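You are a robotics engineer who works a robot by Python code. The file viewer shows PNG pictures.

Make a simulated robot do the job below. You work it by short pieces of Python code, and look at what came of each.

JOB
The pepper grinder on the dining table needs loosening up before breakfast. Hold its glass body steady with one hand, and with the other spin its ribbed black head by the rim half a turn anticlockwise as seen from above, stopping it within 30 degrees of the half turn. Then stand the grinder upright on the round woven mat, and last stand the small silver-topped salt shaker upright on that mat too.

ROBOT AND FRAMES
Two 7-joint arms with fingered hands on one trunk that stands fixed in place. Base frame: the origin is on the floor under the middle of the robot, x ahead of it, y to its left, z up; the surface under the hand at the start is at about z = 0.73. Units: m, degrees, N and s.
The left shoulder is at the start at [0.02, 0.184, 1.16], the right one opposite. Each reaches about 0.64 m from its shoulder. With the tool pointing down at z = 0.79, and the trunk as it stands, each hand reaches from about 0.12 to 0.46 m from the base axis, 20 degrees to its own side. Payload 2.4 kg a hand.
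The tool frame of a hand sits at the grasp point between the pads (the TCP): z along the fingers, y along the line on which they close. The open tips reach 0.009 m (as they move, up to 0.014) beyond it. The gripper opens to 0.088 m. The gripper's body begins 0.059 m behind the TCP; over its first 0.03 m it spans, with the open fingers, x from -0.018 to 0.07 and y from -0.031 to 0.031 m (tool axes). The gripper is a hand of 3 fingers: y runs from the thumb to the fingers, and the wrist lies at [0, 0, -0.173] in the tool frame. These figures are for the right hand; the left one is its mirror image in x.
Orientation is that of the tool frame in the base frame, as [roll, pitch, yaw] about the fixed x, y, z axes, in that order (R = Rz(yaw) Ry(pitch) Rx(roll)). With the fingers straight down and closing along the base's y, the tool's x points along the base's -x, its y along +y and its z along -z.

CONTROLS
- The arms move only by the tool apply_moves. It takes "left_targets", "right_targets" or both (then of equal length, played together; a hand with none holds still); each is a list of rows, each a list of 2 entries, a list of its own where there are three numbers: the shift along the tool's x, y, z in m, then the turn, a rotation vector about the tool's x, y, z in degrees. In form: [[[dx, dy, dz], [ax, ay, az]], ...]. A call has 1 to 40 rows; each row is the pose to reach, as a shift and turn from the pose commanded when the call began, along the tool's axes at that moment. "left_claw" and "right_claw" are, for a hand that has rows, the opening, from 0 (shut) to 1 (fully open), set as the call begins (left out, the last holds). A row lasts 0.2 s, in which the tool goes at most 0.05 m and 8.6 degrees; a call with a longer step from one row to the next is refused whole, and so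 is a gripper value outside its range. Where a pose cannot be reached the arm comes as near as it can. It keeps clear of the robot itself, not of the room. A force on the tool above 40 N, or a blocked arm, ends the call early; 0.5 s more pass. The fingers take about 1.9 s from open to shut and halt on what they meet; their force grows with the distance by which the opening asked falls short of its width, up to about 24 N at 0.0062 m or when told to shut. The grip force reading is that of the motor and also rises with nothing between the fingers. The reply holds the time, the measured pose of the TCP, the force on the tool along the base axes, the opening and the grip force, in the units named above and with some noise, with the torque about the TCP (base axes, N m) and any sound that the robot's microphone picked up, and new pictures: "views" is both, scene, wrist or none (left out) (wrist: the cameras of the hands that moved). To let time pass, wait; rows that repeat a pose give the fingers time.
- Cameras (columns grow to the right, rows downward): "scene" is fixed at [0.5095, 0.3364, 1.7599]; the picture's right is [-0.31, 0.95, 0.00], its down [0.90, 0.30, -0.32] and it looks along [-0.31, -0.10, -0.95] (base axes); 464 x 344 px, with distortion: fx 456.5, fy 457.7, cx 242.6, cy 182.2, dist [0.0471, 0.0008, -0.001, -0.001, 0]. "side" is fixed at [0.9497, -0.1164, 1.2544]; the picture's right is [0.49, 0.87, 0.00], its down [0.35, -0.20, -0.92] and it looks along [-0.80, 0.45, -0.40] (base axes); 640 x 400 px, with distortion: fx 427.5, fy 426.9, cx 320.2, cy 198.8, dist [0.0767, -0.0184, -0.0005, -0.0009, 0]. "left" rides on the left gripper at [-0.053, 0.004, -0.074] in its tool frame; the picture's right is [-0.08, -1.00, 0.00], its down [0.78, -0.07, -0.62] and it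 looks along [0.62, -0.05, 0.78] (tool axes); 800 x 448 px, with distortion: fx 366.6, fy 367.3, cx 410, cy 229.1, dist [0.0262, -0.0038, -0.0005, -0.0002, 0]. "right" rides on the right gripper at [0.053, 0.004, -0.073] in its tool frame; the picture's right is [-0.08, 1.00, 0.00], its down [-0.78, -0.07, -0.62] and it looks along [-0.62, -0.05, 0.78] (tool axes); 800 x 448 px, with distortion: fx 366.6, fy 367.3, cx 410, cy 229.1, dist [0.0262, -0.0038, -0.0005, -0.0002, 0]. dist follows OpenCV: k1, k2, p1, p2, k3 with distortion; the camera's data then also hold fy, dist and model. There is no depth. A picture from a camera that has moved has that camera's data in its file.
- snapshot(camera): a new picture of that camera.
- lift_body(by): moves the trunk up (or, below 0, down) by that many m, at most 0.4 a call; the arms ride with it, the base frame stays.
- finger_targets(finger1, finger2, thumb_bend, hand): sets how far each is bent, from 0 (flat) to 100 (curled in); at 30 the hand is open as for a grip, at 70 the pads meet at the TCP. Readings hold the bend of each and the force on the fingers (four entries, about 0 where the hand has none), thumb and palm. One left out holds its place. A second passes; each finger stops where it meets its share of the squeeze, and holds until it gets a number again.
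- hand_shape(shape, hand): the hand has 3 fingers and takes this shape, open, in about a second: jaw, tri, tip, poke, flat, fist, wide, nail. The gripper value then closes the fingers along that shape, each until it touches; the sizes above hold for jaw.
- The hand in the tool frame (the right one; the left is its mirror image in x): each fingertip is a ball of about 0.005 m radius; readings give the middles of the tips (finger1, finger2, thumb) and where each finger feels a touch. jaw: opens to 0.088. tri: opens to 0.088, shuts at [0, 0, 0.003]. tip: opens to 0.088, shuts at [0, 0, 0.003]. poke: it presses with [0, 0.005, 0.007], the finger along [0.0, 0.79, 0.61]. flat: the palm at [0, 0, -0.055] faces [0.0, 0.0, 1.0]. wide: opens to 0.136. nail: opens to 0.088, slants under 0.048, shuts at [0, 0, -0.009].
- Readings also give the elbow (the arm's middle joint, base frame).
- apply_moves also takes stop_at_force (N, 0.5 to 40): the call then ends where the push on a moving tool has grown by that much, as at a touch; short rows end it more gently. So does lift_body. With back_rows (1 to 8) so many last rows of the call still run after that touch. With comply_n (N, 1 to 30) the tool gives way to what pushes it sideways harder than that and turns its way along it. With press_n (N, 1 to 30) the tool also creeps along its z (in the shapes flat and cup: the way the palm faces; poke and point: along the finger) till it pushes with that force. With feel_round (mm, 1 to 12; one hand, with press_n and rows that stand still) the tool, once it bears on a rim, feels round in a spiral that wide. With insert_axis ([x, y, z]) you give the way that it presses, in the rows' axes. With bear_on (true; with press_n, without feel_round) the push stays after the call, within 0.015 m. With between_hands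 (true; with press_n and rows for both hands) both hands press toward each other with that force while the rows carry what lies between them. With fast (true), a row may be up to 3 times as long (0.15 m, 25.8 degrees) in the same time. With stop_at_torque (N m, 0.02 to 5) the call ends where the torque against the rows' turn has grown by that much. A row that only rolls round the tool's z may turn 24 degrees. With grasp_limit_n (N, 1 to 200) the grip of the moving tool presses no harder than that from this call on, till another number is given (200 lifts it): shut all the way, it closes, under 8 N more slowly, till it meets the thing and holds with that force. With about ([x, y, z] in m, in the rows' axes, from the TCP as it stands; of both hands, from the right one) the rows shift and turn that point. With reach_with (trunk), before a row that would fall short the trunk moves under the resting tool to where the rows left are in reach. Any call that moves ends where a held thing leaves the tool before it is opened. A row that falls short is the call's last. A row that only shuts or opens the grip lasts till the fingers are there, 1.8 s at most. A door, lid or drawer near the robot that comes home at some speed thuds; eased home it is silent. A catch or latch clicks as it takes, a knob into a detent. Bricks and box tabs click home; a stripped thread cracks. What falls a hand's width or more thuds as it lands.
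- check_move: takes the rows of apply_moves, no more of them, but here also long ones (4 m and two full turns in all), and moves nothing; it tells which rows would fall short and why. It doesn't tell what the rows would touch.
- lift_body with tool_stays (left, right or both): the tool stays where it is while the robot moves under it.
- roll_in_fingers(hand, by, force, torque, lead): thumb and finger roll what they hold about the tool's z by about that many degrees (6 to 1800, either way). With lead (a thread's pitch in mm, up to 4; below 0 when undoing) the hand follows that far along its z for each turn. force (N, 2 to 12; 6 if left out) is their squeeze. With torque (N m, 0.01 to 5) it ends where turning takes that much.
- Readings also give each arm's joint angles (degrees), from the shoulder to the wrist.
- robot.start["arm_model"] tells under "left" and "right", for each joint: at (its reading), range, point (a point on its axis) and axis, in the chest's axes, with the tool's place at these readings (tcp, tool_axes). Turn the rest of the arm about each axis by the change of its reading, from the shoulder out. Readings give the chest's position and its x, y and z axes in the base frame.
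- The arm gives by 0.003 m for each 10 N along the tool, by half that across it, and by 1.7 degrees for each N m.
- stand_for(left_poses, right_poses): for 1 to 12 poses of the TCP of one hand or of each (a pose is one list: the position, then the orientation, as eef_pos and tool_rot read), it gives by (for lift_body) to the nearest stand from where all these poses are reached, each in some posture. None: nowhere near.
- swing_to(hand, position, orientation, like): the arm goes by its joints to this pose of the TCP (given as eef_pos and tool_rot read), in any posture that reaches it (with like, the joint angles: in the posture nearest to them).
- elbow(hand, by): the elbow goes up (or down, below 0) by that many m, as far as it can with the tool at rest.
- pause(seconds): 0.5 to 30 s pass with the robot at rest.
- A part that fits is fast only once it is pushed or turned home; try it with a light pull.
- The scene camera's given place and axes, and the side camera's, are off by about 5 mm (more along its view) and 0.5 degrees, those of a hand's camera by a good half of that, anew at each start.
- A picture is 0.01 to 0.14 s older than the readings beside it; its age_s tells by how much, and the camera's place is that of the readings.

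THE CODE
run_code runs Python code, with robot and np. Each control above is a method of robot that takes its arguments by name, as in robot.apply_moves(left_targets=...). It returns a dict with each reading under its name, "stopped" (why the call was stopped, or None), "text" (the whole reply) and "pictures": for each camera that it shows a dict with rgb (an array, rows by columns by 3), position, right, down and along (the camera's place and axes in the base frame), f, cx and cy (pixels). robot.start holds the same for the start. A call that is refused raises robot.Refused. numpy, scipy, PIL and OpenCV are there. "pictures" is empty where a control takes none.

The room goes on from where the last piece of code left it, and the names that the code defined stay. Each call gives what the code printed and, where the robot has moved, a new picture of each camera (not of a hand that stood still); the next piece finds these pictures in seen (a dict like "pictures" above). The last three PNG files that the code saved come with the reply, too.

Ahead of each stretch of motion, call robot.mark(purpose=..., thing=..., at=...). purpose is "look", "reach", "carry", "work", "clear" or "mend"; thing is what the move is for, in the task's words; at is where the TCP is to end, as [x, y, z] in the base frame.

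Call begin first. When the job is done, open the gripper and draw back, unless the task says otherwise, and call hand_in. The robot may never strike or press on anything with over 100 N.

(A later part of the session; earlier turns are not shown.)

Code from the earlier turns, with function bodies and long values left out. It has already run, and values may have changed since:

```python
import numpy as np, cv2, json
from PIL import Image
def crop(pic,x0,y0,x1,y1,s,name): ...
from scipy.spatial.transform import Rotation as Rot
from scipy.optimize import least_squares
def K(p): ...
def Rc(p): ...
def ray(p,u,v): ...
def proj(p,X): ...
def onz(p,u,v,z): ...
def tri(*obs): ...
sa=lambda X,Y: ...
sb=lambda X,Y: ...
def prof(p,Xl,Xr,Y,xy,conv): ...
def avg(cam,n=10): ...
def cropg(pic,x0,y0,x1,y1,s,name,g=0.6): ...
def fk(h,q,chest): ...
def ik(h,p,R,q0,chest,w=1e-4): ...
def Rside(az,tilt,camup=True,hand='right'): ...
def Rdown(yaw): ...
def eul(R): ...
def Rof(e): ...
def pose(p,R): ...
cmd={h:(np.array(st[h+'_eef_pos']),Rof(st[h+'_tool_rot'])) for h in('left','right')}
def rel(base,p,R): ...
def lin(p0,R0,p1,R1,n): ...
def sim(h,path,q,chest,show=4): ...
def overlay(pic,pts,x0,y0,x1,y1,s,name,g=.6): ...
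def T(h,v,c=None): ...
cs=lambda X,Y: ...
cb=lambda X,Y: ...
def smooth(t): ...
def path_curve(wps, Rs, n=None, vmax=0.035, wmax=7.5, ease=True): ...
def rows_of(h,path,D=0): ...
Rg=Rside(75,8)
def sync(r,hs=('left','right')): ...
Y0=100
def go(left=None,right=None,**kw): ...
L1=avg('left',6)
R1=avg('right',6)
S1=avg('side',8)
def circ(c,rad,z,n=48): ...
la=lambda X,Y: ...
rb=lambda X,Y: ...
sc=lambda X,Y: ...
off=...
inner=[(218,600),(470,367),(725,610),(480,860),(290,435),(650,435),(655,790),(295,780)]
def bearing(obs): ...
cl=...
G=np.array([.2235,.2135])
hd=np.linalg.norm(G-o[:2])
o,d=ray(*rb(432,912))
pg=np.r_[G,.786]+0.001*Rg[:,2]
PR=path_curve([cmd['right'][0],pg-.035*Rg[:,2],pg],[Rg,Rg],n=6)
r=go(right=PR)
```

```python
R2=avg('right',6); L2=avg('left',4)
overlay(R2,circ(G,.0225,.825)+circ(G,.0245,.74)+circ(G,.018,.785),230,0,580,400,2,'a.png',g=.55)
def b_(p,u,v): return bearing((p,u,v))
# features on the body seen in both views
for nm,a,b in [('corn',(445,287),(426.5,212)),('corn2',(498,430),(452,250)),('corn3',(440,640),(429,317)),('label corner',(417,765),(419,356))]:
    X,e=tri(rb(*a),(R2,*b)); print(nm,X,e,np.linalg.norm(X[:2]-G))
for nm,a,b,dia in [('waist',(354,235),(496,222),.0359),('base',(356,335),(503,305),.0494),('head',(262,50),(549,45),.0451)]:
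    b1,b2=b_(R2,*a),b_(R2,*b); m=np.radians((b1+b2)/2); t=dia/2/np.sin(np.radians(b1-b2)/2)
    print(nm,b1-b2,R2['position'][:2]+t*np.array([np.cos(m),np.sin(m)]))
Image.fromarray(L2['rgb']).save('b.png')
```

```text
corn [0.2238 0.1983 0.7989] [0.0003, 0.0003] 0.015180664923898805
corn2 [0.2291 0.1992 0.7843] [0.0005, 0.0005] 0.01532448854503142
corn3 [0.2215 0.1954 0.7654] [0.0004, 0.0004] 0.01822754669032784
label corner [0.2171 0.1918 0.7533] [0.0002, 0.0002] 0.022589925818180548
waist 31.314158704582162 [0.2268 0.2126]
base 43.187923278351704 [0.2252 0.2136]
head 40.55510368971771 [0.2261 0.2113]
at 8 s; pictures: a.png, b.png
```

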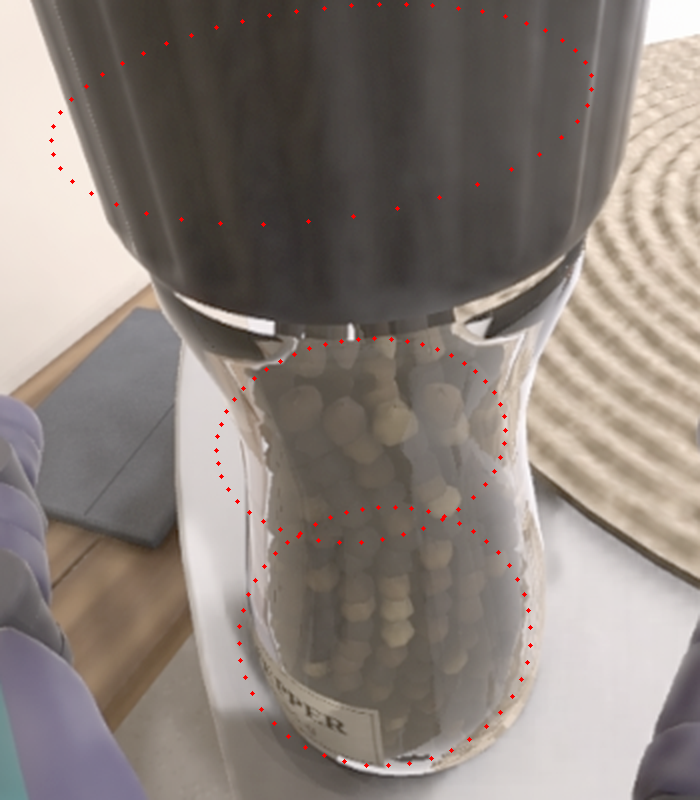

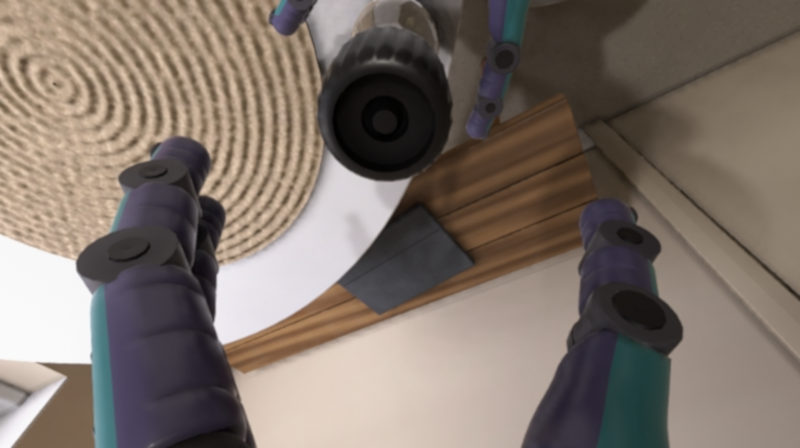

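```python
cl={h:(np.array(r[h+'_eef_pos']),Rof(r[h+'_tool_rot'])) for h in ('left','right')}
print(proj(L2,np.array([T('right',v,cl) for v in r['right_fingertips']])))
r=go(right=[cmd['right']],right_claw=0.0,grasp_limit_n=18); print(r['text'])
```

```text
[[292.7729  28.7217]
 [302.7986  17.1438]
 [481.1201 126.8038]]
t: 10.8
left_eef_pos: [0.2183, 0.215, 0.8957]
left_tool_rot: [-179.9, 0.2, 100.0]
left_ft_force: [0.3, 0.8, -0.7]
left_mean force: [0.05, -0.06, 0.08]
left_wrist_torque: [0.0, -0.01, 0.0]
left_gripper_width: 0.088
left_grip_force: 0.1
left_shape: jaw
left_bend: [30.0, 30.0, 30.0]
left_finger forces: [0.1, 0.1, 0.0, 0.0, 0.0, 0.0]
left_fingertips: [[-0.0075, 0.0482, 0.003], [0.009, 0.0494, 0.0036], [0.0004, -0.0506, 0.0027]]
left_joint angles: [160.1, -15.2, -17.4, 141.4, 42.5, -30.2, -40.4]
left_elbow: [0.1231, 0.1277, 1.2516]
right_eef_pos: [0.2224, 0.2133, 0.786]
right_tool_rot: [-178.7, -82.2, 73.7]
right_ft_force: [-0.2, 1.2, 1.0]
right_mean force: [0.17, -0.24, -0.09]
right_wrist_torque: [0.0, 0.03, -0.01]
right_gripper_width: 0.0304
right_grip_force: 17.9
right_shape: jaw
right_bend: [58.0, 56.0, 55.0]
right_finger forces: [8.0, 5.9, 0.1, 0.0, 13.7, 0.1]
right_fingertips: [[0.0084, 0.0188, 0.0024], [-0.0078, 0.0213, 0.0037], [0.0004, -0.0222, 0.0015]]
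right_touch: [[0.0078, 0.0166, 0.0037], [-0.0079, 0.0191, 0.0029], [-0.0008, -0.0187, 0.0023]]
right_joint angles: [35.8, 3.0, 88.5, 89.4, -37.3, 14.5, -15.3]
right_elbow: [0.159, -0.1699, 0.846]
right joints allow a turn about the tool's z of: [230.0, -230.0]
trunk travel left (down, up): [-0.253, 0.577]
chest position: [0.0005, -0.0006, 1.0403]
chest axes: [[1.0, 0.0, -0.0002], [0.0, 1.0, -0.0001], [0.0002, 0.0001, 1.0]]
at 11 s; pictures: scene, right, side
```

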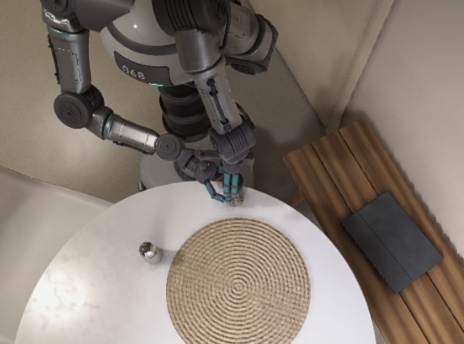

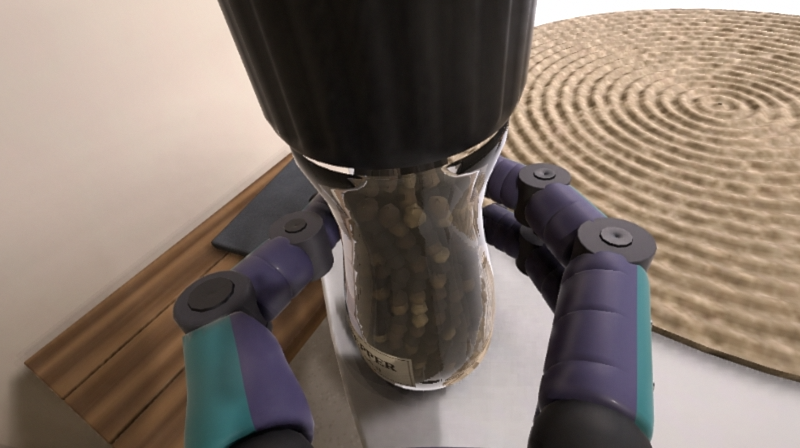

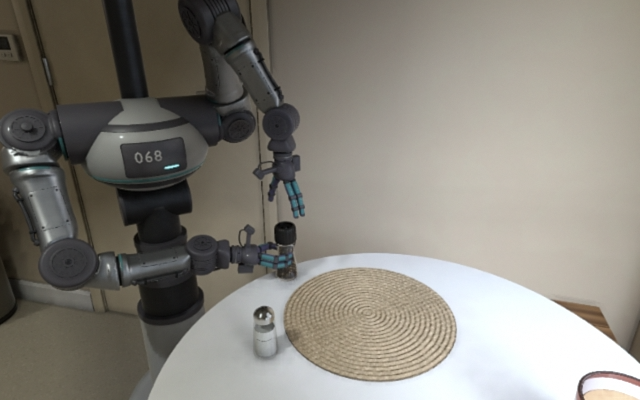

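```python
R3=avg('right',6); L3=avg('left',6); S3=avg('side',8)
def fit_inner(pic,c0,z,rad=.0168):
    # edge of the dark recess in the head's top
    g=cv2.GaussianBlur(pic['rgb'].astype(np.float32).mean(2),(0,0),.7)
    c=np.array(c0,float)
    from scipy.ndimage import map_coordinates
    for it in range(3):
        Q=[]
        for a in np.linspace(0,2*np.pi,60,endpoint=False):
            rs=np.linspace(rad-.0025,rad+.0025,41); X=np.c_[c[0]+rs*np.cos(a),c[1]+rs*np.sin(a),np.full(41,z)]
            uv=proj(pic,X); v=map_coordinates(g,[uv[:,1],uv[:,0]],order=1); k=np.argmax(np.gradient(np.log(v+3)))
            Q.append(X[k,:2])
        Q=np.array(Q); f=least_squares(lambda v:np.linalg.norm(Q-v[:2],axis=1)-v[2],[*c,rad],loss='soft_l1',f_scale=.0002); c=f.x[:2]
    return f.x,np.median(np.abs(f.fun))
print(fit_inner(L2,[.2264,.2128],.853)); print(fit_inner(L3,[.224,.212],.853))
cropg(L3,230,0,550,200,3,'a.png',g=.5)
cropg(S3,240,200,320,295,9,'b.png')
for nm,a,b in [('corn',(426.5,212),(414,217)),('corn2',(452,250),(440,254)),('corn3',(429,317),(419,320)),('label corner',(419,356),(411,360))]: print(nm,np.array(b)-a)
cropg(R3,200,0,600,400,2,'c.png',g=.55)
```

```text
(array([0.2266, 0.213 , 0.0168]), np.float64(2.1713548914361475e-05))
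(array([0.2232, 0.2122, 0.0168]), np.float64(8.278979254447601e-05))
corn [-12.5   5. ]
corn2 [-12   4]
corn3 [-10   3]
label corner [-8  4]
at 11 s; pictures: a.png, b.png, c.png
```

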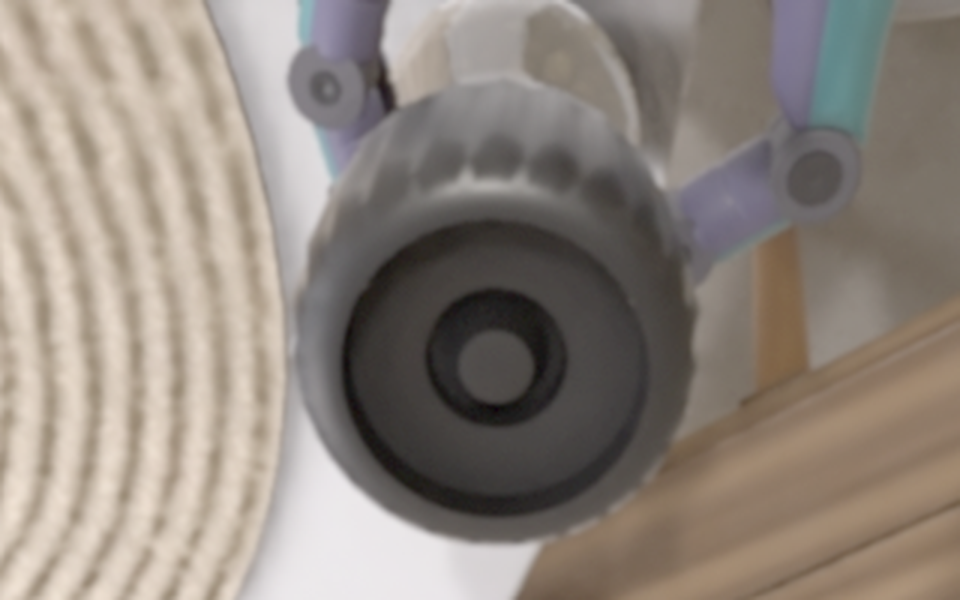

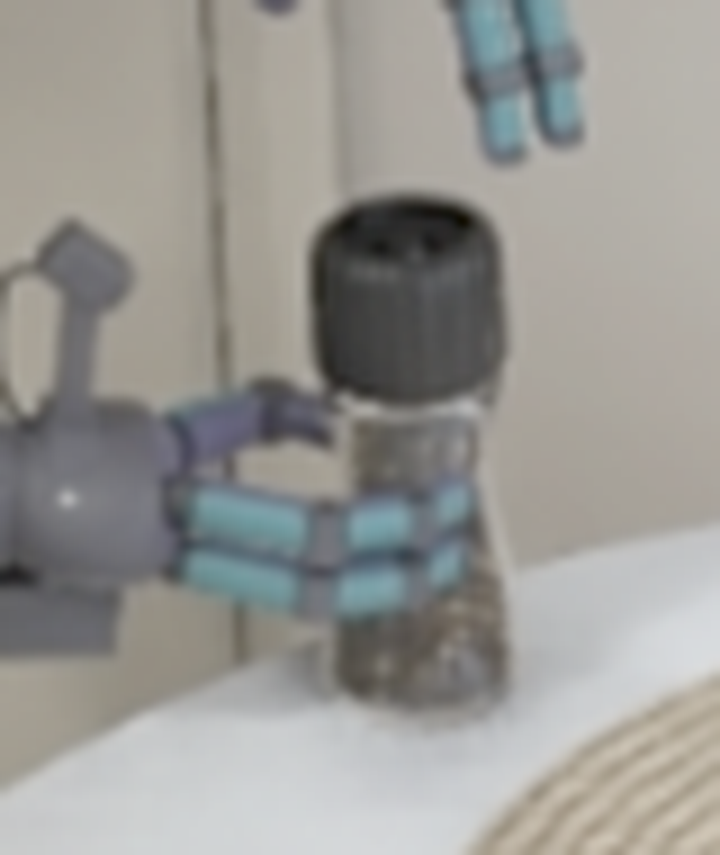

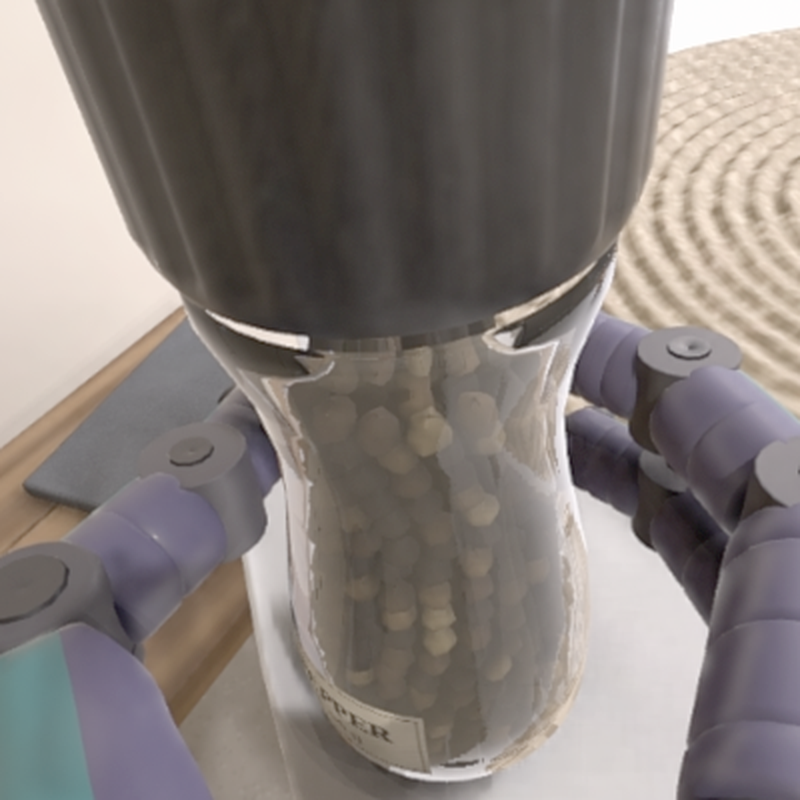

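```python
H=np.array([.2212,.2130])
eL=np.array([.2183,.215,.8957])-cmd['left'][0]
ph=np.r_[H,.837]-eL
robot.mark(purpose='reach',thing='ribbed black head of the pepper grinder',at=[float(v) for v in np.r_[H,.837]])
PL=path_curve([cmd['left'][0],ph+[0,0,.03],ph],[Rdown(Y0),Rdown(Y0)],n=5)
r=go(left=PL,left_claw=0.8); print(r['text'])
L4=avg('left',6)
print(fit_inner(L4,[.2232,.2122],.853))
for z in (.851,.852,.853,.854,.855): print(z,fit_inner(L3,[.2232,.2122],z)[0],fit_inner(L4,[.2232,.2122],z)[0])
```

```text
t: 12.3
left_eef_pos: [0.2195, 0.2121, 0.8369]
left_tool_rot: [-179.9, 0.2, 100.0]
left_ft_force: [-0.9, 0.0, 0.3]
left_wrist_torque: [-0.02, -0.01, 0.0]
left_gripper_width: 0.0657
left_grip_force: 0.1
left_shape: jaw
left_bend: [40.0, 40.0, 44.0]
left_finger forces: [0.1, 0.0, 0.1, 0.0, 0.0, 0.1]
left_fingertips: [[-0.0077, 0.0375, 0.0043], [0.0082, 0.038, 0.0039], [0.0003, -0.0381, 0.0041]]
left_joint angles: [146.2, -2.0, -9.5, 140.7, 48.9, -9.5, -45.3]
left_elbow: [0.1725, 0.1779, 1.2221]
right_eef_pos: [0.2226, 0.2136, 0.7859]
right_tool_rot: [-178.3, -82.2, 73.6]
right_ft_force: [0.0, 0.9, 1.8]
right_wrist_torque: [0.03, 0.04, 0.0]
right_gripper_width: 0.0304
right_grip_force: 18.3
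right_shape: jaw
right_bend: [58.0, 57.0, 55.0]
right_finger forces: [9.6, 7.6, 0.1, 0.0, 17.2, 0.0]
right_fingertips: [[0.0083, 0.0182, 0.003], [-0.0086, 0.0211, 0.0033], [0.0004, -0.0222, 0.0015]]
right_touch: [[0.0085, 0.0158, 0.003], [-0.008, 0.0176, 0.003], [0.0002, -0.0193, 0.0024]]
right_joint angles: [35.8, 3.0, 88.6, 89.3, -37.3, 14.4, -15.2]
right_elbow: [0.159, -0.1699, 0.846]
left joints allow a turn about the tool's z of: [250.0, -240.0]
trunk travel left (down, up): [-0.253, 0.577]
chest position: [0.0005, -0.0006, 1.0403]
chest axes: [[1.0, 0.0, -0.0002], [0.0, 1.0, -0.0001], [0.0002, 0.0001, 1.0]]
(array([0.2231, 0.2154, 0.0174]), np.float64(2.5450949347017443e-05))
0.851 [0.223  0.2131 0.0171] [0.2227 0.2171 0.0179]
0.852 [0.2231 0.2127 0.017 ] [0.2229 0.2163 0.0177]
0.853 [0.2232 0.2122 0.0168] [0.2231 0.2154 0.0174]
0.854 [0.2232 0.2118 0.0167] [0.2233 0.2144 0.0171]
0.855 [0.2233 0.2114 0.0165] [0.2235 0.2135 0.0168]
at 12 s; pictures: scene, left, side
```

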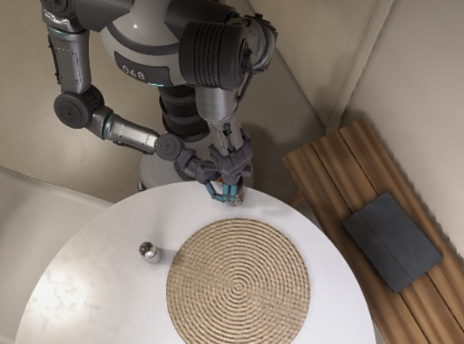

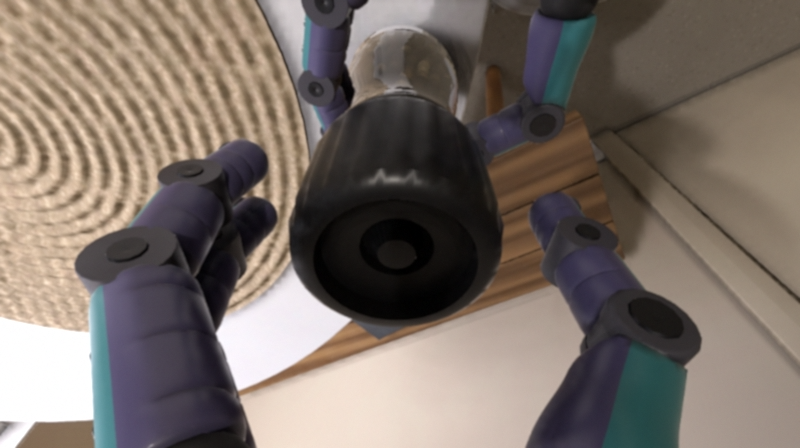

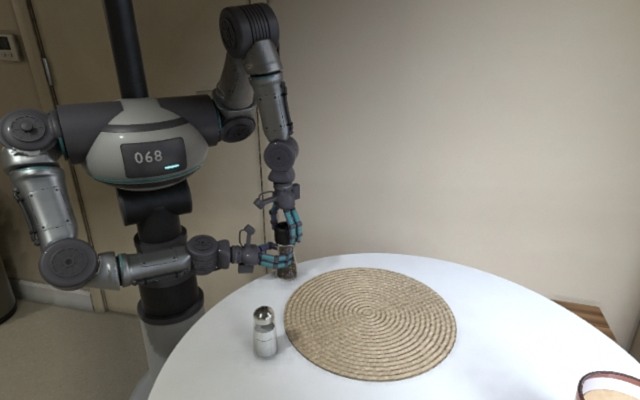

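```python
for z in (.856,.857,.858): print(z,fit_inner(L3,[.2232,.2112],z,.0163)[0],fit_inner(L4,[.2236,.2112],z,.0163)[0])
cl={h:(np.array(r[h+'_eef_pos']),Rof(r[h+'_tool_rot'])) for h in ('left','right')}
tips=[T('left',v,cl) for v in r['left_fingertips']]
print('tips pred',proj(L4,np.array(tips)),'tcp',proj(L4,T('left',[0,0,.004],cl)))
print('axis',proj(L4,np.array([[.2237,.2112,.833]])))
print('cam in tool',cl['left'][1].T@(L4['position']-cl['left'][0]))
overlay(L4,tips+[[.2237,.2112,.833]]+[T('left',[0,0,.004],cl)]+[T('right',v,cl) for v in r['right_fingertips']],180,60,630,340,3,'a.png',g=.5)
R4=avg('right',6); Image.fromarray(R4['rgb']).save('b.png')
S4=avg('side',8); cropg(S4,240,180,320,295,8,'c.png')
```

```text
0.856 [0.2234 0.211  0.0164] [0.2237 0.2125 0.0165]
0.857 [0.2234 0.2106 0.0163] [0.2239 0.2116 0.0162]
0.858 [0.2235 0.2102 0.0161] [0.2241 0.2106 0.0159]
tips pred [[259.2026 166.3018]
 [267.1249 221.0317]
 [560.7681 216.2115]] tcp [[414.7898 205.308 ]]
axis [[399.5703 199.162 ]]
cam in tool [-0.0528  0.0058 -0.0729]
at 12 s; pictures: a.png, b.png, c.png
```

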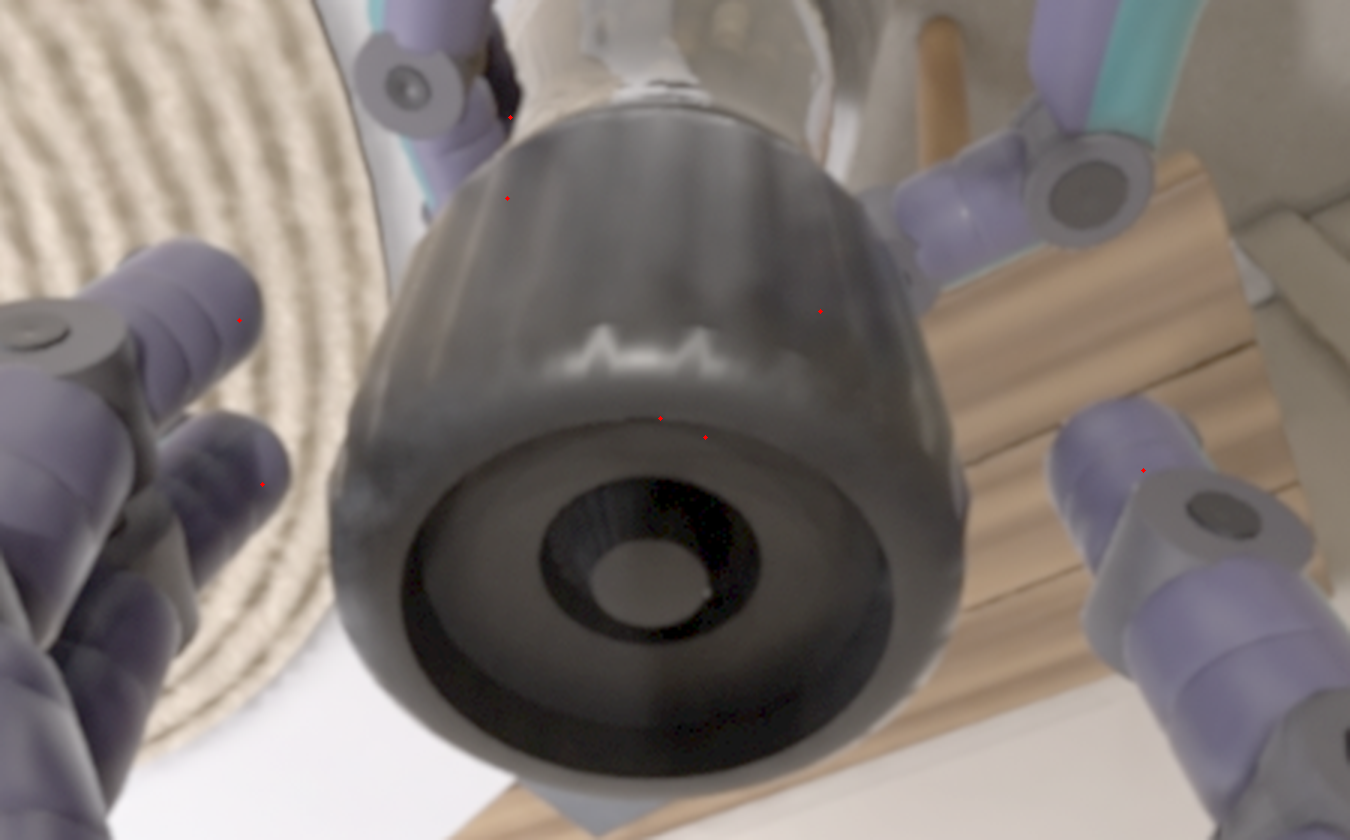

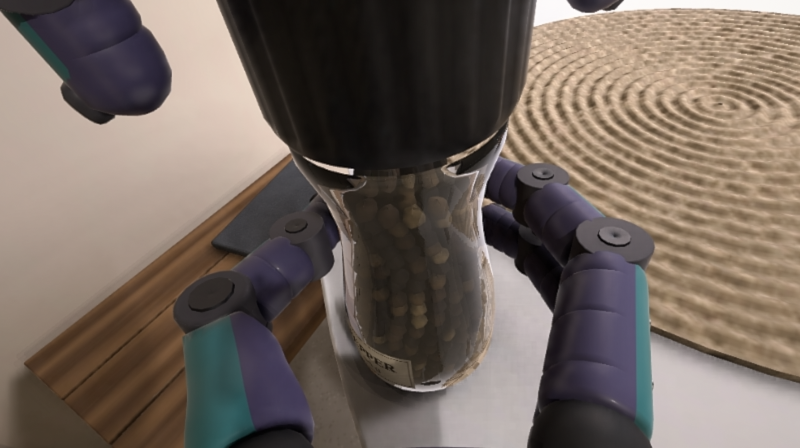

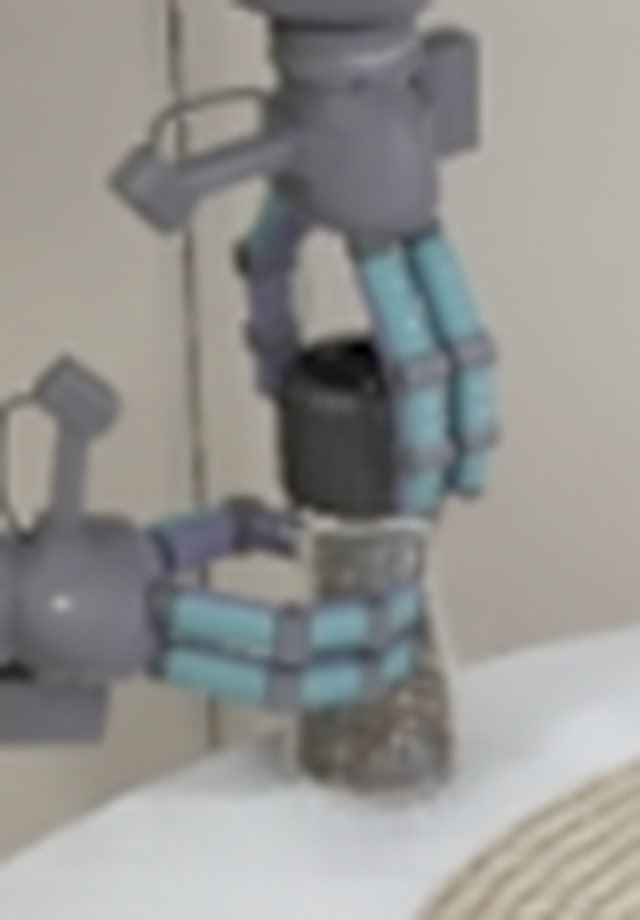

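```python
p,R=cmd['left']
r=go(left=[(p+[.001,-.0003,0],R)],left_claw=0.0,grasp_limit_n=16); print(r['text'])
L5=avg('left',6); R5=avg('right',6)
```

```text
t: 12.9
left_eef_pos: [0.2218, 0.2106, 0.8373]
left_tool_rot: [-179.9, 0.2, 100.0]
left_ft_force: [0.7, -0.3, -0.5]
left_wrist_torque: [0.01, -0.01, 0.0]
left_gripper_width: 0.0622
left_grip_force: 0.1
left_shape: jaw
left_bend: [43.0, 43.0, 42.0]
left_finger forces: [0.1, 0.0, 0.0, 0.0, 0.0, 0.0]
left_fingertips: [[-0.008, 0.0351, 0.0043], [0.0079, 0.0352, 0.0041], [0.0005, -0.0337, 0.0026]]
left_joint angles: [146.4, -2.5, -9.4, 140.6, 49.0, -9.9, -45.0]
left_elbow: [0.1738, 0.1793, 1.2249]
right_eef_pos: [0.2226, 0.2136, 0.7859]
right_tool_rot: [-178.3, -82.2, 73.6]
right_ft_force: [-0.1, 1.1, 0.6]
right_wrist_torque: [0.01, 0.01, 0.01]
right_gripper_width: 0.0304
right_grip_force: 18.2
right_shape: jaw
right_bend: [58.0, 57.0, 55.0]
right_finger forces: [9.8, 7.6, 0.0, 0.0, 17.0, 0.0]
right_fingertips: [[0.0083, 0.0182, 0.003], [-0.0086, 0.0211, 0.0033], [0.0004, -0.0222, 0.0015]]
right_touch: [[0.0079, 0.0156, 0.0035], [-0.0077, 0.0165, 0.0023], [-0.0005, -0.0191, 0.0019]]
right_joint angles: [35.8, 2.9, 88.6, 89.3, -37.3, 14.4, -15.2]
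right_elbow: [0.159, -0.1708, 0.847]
left joints allow a turn about the tool's z of: [250.0, -240.0]
trunk travel left (down, up): [-0.253, 0.577]
chest position: [0.0005, -0.0006, 1.0403]
chest axes: [[1.0, 0.0, -0.0002], [0.0, 1.0, -0.0001], [0.0002, 0.0001, 1.0]]
at 14 s; pictures: scene, left, side
```

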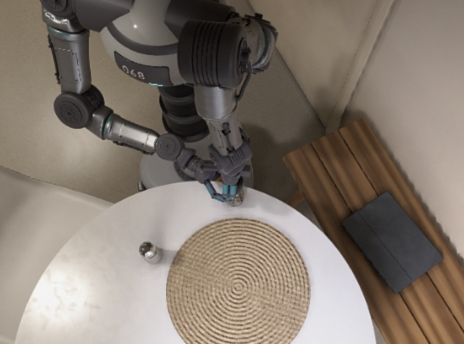

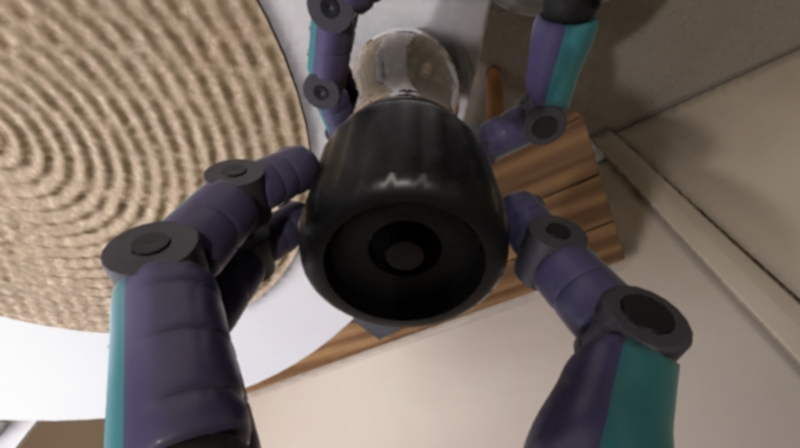

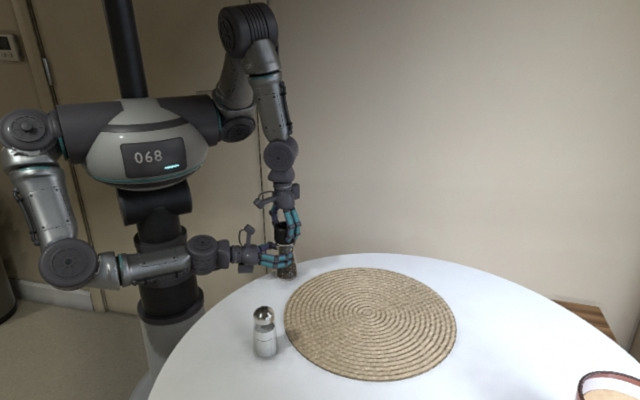

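```python
r=robot.pause(seconds=0.5); print(r['text'])
L5=avg('left',6); R5=avg('right',6)
cropg(L5,180,40,630,340,2,'a.png',g=.5); cropg(R5,100,0,700,400,2,'b.png',g=.5)
```

```text
t: 14.2
left_eef_pos: [0.2221, 0.2107, 0.8369]
left_tool_rot: [-179.9, 0.2, 100.0]
left_ft_force: [0.5, 0.3, -0.3]
left_mean force: [0.83, -0.06, 0.39]
left_wrist_torque: [-0.01, 0.01, 0.01]
left_gripper_width: 0.0395
left_grip_force: 13.3
left_shape: jaw
left_bend: [53.0, 51.0, 52.0]
left_finger forces: [5.4, 4.8, 0.0, 0.1, 9.6, 0.0]
left_fingertips: [[-0.0077, 0.025, 0.0028], [0.0082, 0.0264, 0.0028], [0.0002, -0.0252, 0.0026]]
left_touch: [[-0.0071, 0.0206, 0.0043], [0.0073, 0.024, 0.0037], [0.0007, -0.0215, 0.0025]]
left_joint angles: [146.3, -2.4, -9.4, 140.5, 49.0, -9.8, -45.1]
left_elbow: [0.172, 0.1806, 1.2251]
right_eef_pos: [0.2224, 0.2136, 0.786]
right_tool_rot: [-178.5, -82.3, 73.5]
right_ft_force: [0.6, 0.4, 1.8]
right_mean force: [-0.56, 0.86, 1.25]
right_wrist_torque: [0.01, 0.01, -0.03]
right_gripper_width: 0.0303
right_grip_force: 17.7
right_shape: jaw
right_bend: [58.0, 57.0, 55.0]
right_finger forces: [9.6, 7.6, 0.0, 0.1, 17.8, 0.0]
right_fingertips: [[0.0083, 0.0182, 0.003], [-0.0086, 0.0211, 0.0033], [0.0004, -0.0222, 0.0015]]
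right_touch: [[0.0075, 0.0161, 0.0033], [-0.0077, 0.0173, 0.0032], [0.0005, -0.0194, 0.0016]]
right_joint angles: [35.8, 3.0, 88.6, 89.3, -37.3, 14.4, -15.2]
right_elbow: [0.1619, -0.1713, 0.8451]
trunk travel left (down, up): [-0.253, 0.577]
chest position: [0.0005, -0.0006, 1.0403]
chest axes: [[1.0, 0.0, -0.0002], [0.0, 1.0, -0.0001], [0.0002, 0.0001, 1.0]]
at 14 s; pictures: scene, left, side, a.png, b.png
```

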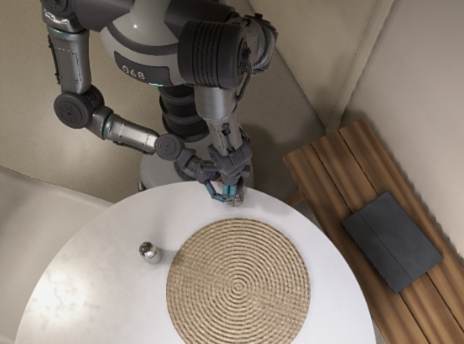

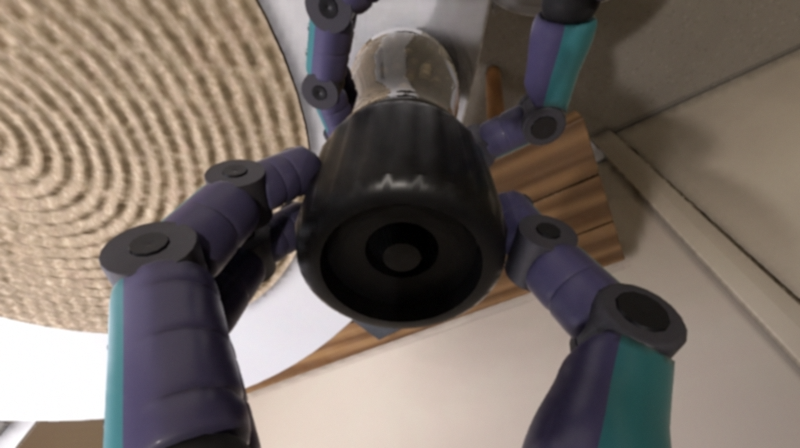

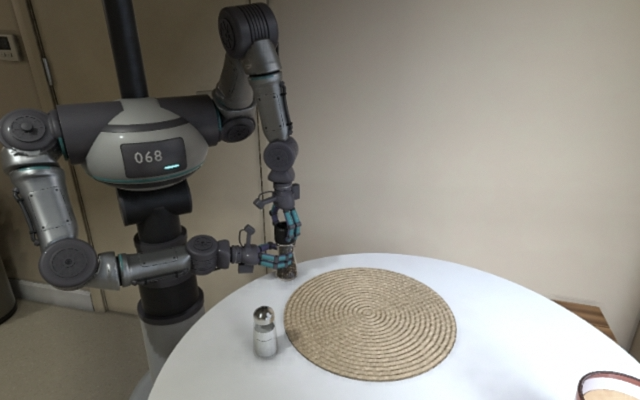

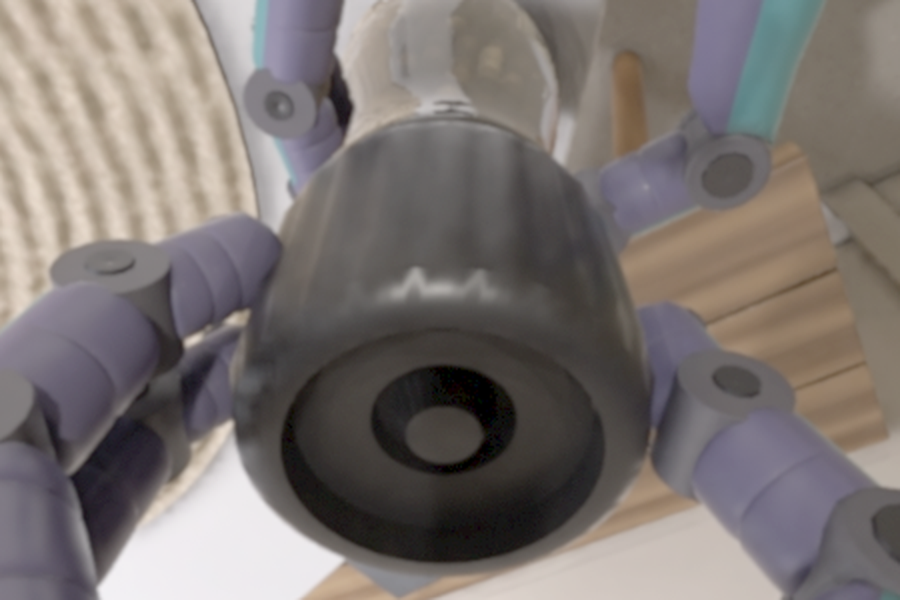

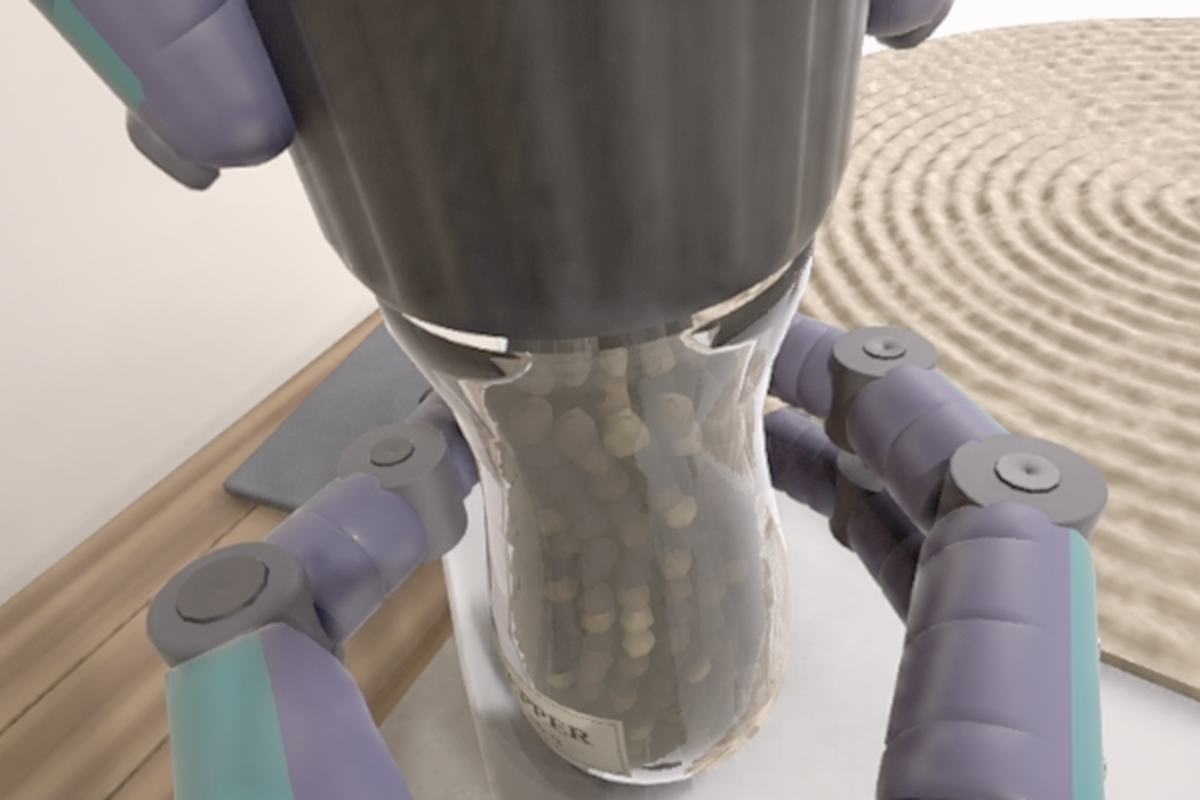

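```python
pL0,RL0=cmd['left']
cen=pL0+RL0@np.array([.001,0,0])
def turned(a,c=None):
    c=cen if c is None else c
    Z=Rot.from_euler('z',a,degrees=True).as_matrix(); return (c+Z@(pL0-c),Z@RL0)
robot.mark(purpose='work',thing='ribbed black head of the pepper grinder',at=[float(v) for v in pL0])
r=go(left=[turned(a) for a in (4,12,20,28,36,44,52,60)],stop_at_torque=0.6); print(r['text'])
L6=avg('left',6); R6=avg('right',6)
cropg(L6,180,40,630,340,2,'a.png',g=.5); cropg(R6,100,0,700,400,2,'b.png',g=.5)
```

```text
t: 16.3
left_eef_pos: [0.2232, 0.212, 0.8367]
left_tool_rot: [-179.6, -0.1, 160.1]
left_ft_force: [-0.5, -0.7, 0.5]
left_wrist_torque: [-0.02, 0.02, -0.05]
left_gripper_width: 0.0384
left_grip_force: 16.1
left_shape: jaw
left_bend: [54.0, 52.0, 52.0]
left_finger forces: [8.4, 7.2, 0.0, 0.0, 16.0, 0.0]
left_fingertips: [[-0.0076, 0.0225, 0.003], [0.0071, 0.0251, 0.0028], [0.0002, -0.0252, 0.0026]]
left_touch: [[-0.0072, 0.0202, 0.0026], [0.0065, 0.0219, 0.0035], [0.0002, -0.0218, 0.0019]]
left_joint angles: [143.8, -12.1, -14.8, 139.6, 70.6, -19.8, -4.9]
left_elbow: [0.1779, 0.1395, 1.2147]
right_eef_pos: [0.2226, 0.2134, 0.7859]
right_tool_rot: [-178.6, -82.1, 73.9]
right_ft_force: [0.1, 1.1, 0.8]
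right_wrist_torque: [0.01, 0.02, 0.06]
right_gripper_width: 0.0303
right_grip_force: 17.9
right_shape: jaw
right_bend: [58.0, 57.0, 55.0]
right_finger forces: [10.2, 8.1, 0.1, 0.0, 17.5, 0.0]
right_fingertips: [[0.0083, 0.0182, 0.003], [-0.0086, 0.0211, 0.0033], [0.0004, -0.0222, 0.0015]]
right_touch: [[0.008, 0.0157, 0.0033], [-0.0075, 0.0184, 0.0037], [-0.0002, -0.0194, 0.0025]]
right_joint angles: [35.9, 3.0, 88.6, 89.2, -37.3, 14.3, -15.2]
right_elbow: [0.1619, -0.1713, 0.8451]
left joints allow a turn about the tool's z of: [310.0, -180.0]
trunk travel left (down, up): [-0.253, 0.577]
chest position: [0.0005, -0.0008, 1.0404]
chest axes: [[1.0, 0.0, -0.0002], [0.0, 1.0, 0.0002], [0.0002, -0.0002, 1.0]]
at 16 s; pictures: scene, left, side, a.png, b.png
```

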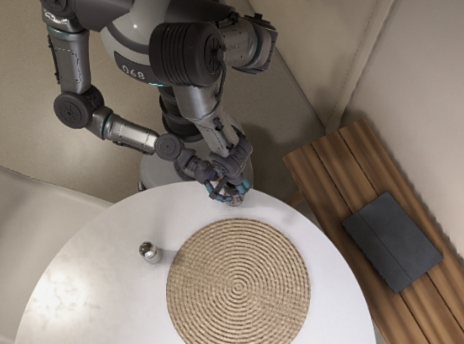

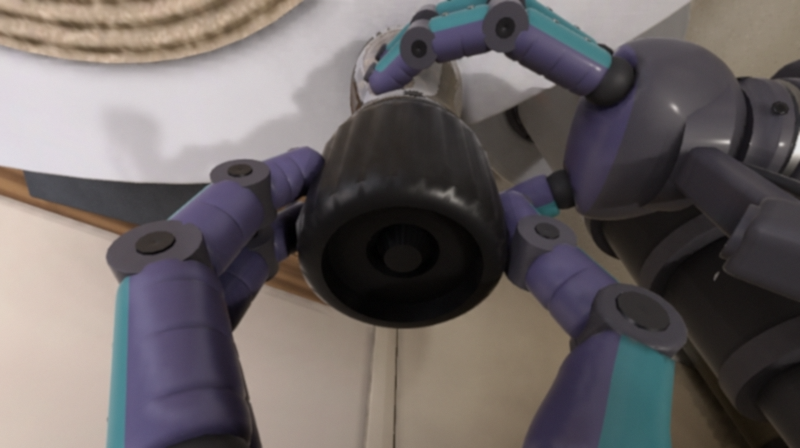

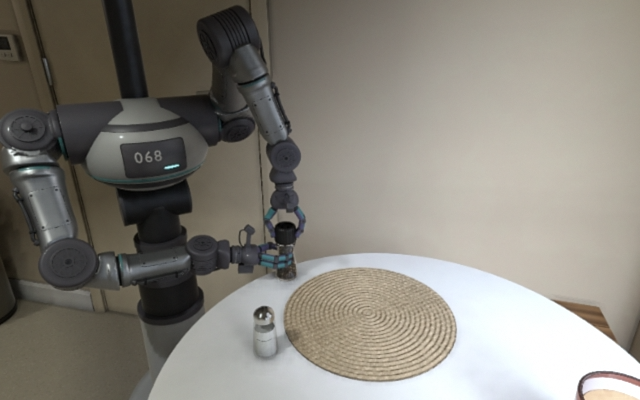

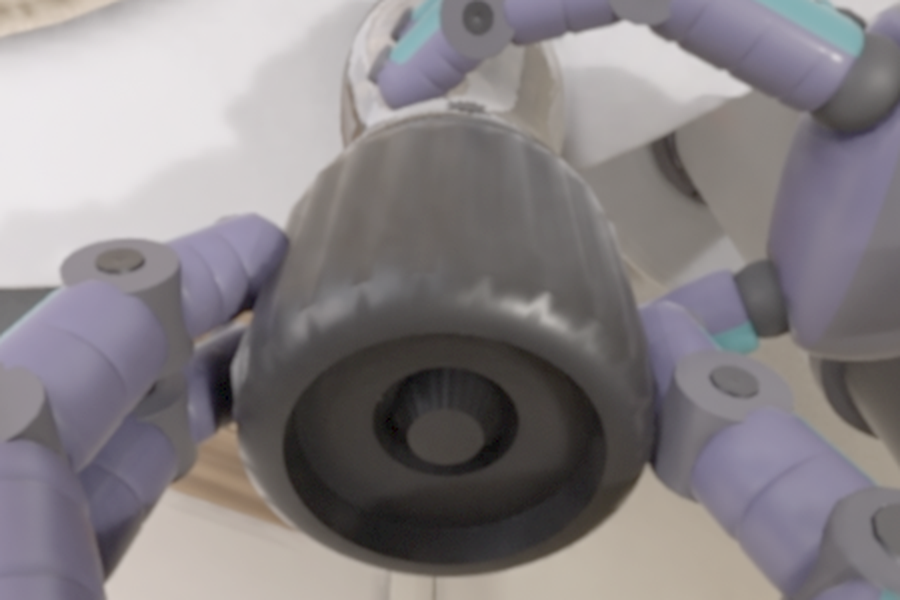

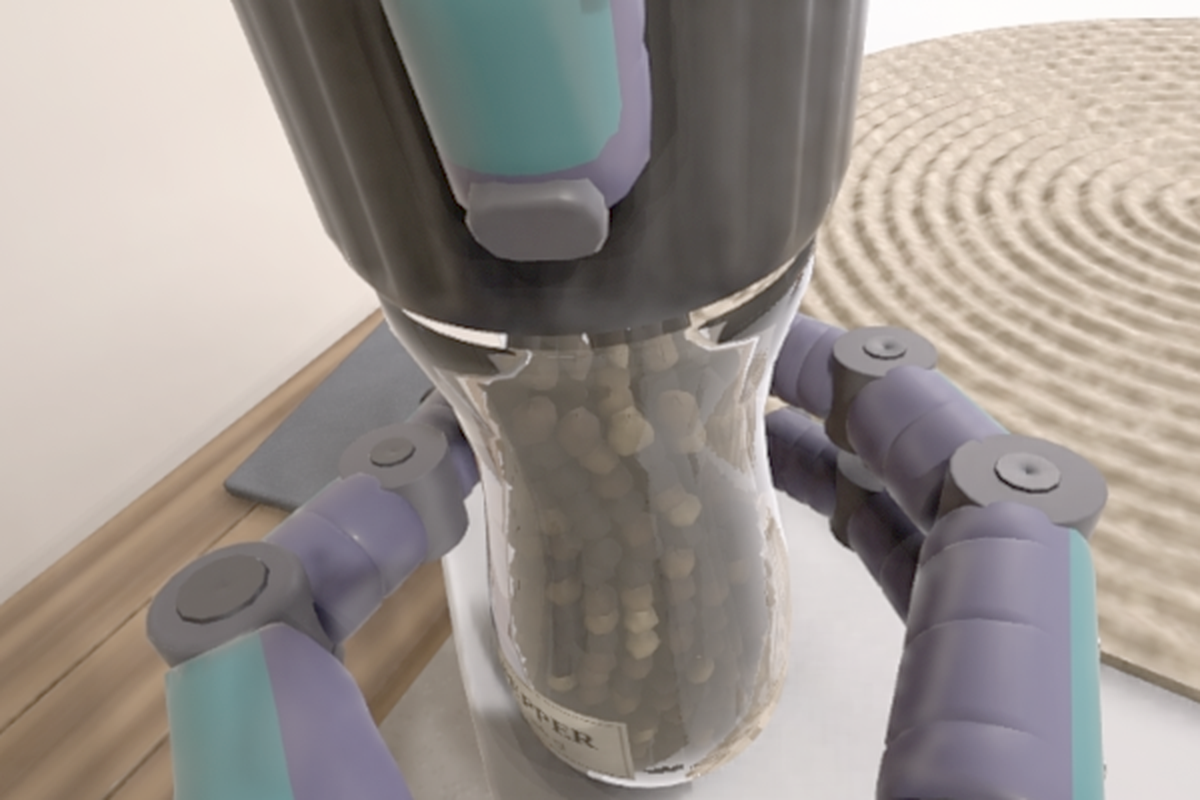

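```python
angs=[65]+list(np.arange(73,178,8.0))+[182]
print(angs)
r=go(left=[turned(a) for a in angs],stop_at_torque=0.6); print(r['text'])
L7=avg('left',8); R7=avg('right',6)
cropg(L7,180,40,630,340,2,'a.png',g=.5); cropg(R7,100,0,700,400,2,'b.png',g=.5)
```

```text
[65, np.float64(73.0), np.float64(81.0), np.float64(89.0), np.float64(97.0), np.float64(105.0), np.float64(113.0), np.float64(121.0), np.float64(129.0), np.float64(137.0), np.float64(145.0), np.float64(153.0), np.float64(161.0), np.float64(169.0), np.float64(177.0), 182]
t: 20.2
left_eef_pos: [0.2212, 0.2149, 0.837]
left_tool_rot: [-179.9, -0.3, -77.9]
left_ft_force: [0.5, 0.7, -0.2]
left_wrist_torque: [0.04, -0.09, -0.03]
left_gripper_width: 0.0384
left_grip_force: 16.4
left_shape: jaw
left_bend: [54.0, 52.0, 52.0]
left_finger forces: [8.5, 7.1, 0.0, 0.0, 15.2, 0.0]
left_fingertips: [[-0.0076, 0.0225, 0.003], [0.0071, 0.0251, 0.0028], [0.0002, -0.0252, 0.0026]]
left_touch: [[-0.0066, 0.0209, 0.0035], [0.0071, 0.0222, 0.0034], [0.0002, -0.0219, 0.0019]]
left_joint angles: [144.5, -11.7, -15.0, 140.8, 72.5, -19.1, 114.7]
left_elbow: [0.1766, 0.1409, 1.2164]
right_eef_pos: [0.2225, 0.2133, 0.786]
right_tool_rot: [-178.3, -82.1, 73.5]
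right_ft_force: [0.2, 0.2, 1.4]
right_wrist_torque: [0.01, 0.02, 0.0]
right_gripper_width: 0.0303
right_grip_force: 17.2
right_shape: jaw
right_bend: [58.0, 57.0, 55.0]
right_finger forces: [10.1, 8.1, 0.0, 0.1, 18.1, 0.0]
right_fingertips: [[0.0083, 0.0182, 0.003], [-0.0086, 0.0211, 0.0033], [-0.0003, -0.021, 0.0019]]
right_touch: [[0.0083, 0.0155, 0.0028], [-0.0077, 0.0173, 0.0025], [0.0004, -0.019, 0.0013]]
right_joint angles: [36.2, 3.1, 88.4, 89.6, -37.0, 14.6, -15.2]
right_elbow: [0.1601, -0.1699, 0.8467]
left joints allow a turn about the tool's z of: [360.0, -60.0]
trunk travel left (down, up): [-0.253, 0.577]
chest position: [0.0002, -0.0002, 1.0393]
chest axes: [[1.0, 0.0, -0.0003], [0.0, 1.0, -0.0001], [0.0003, 0.0001, 1.0]]
at 20 s; pictures: scene, left, side, a.png, b.png
```

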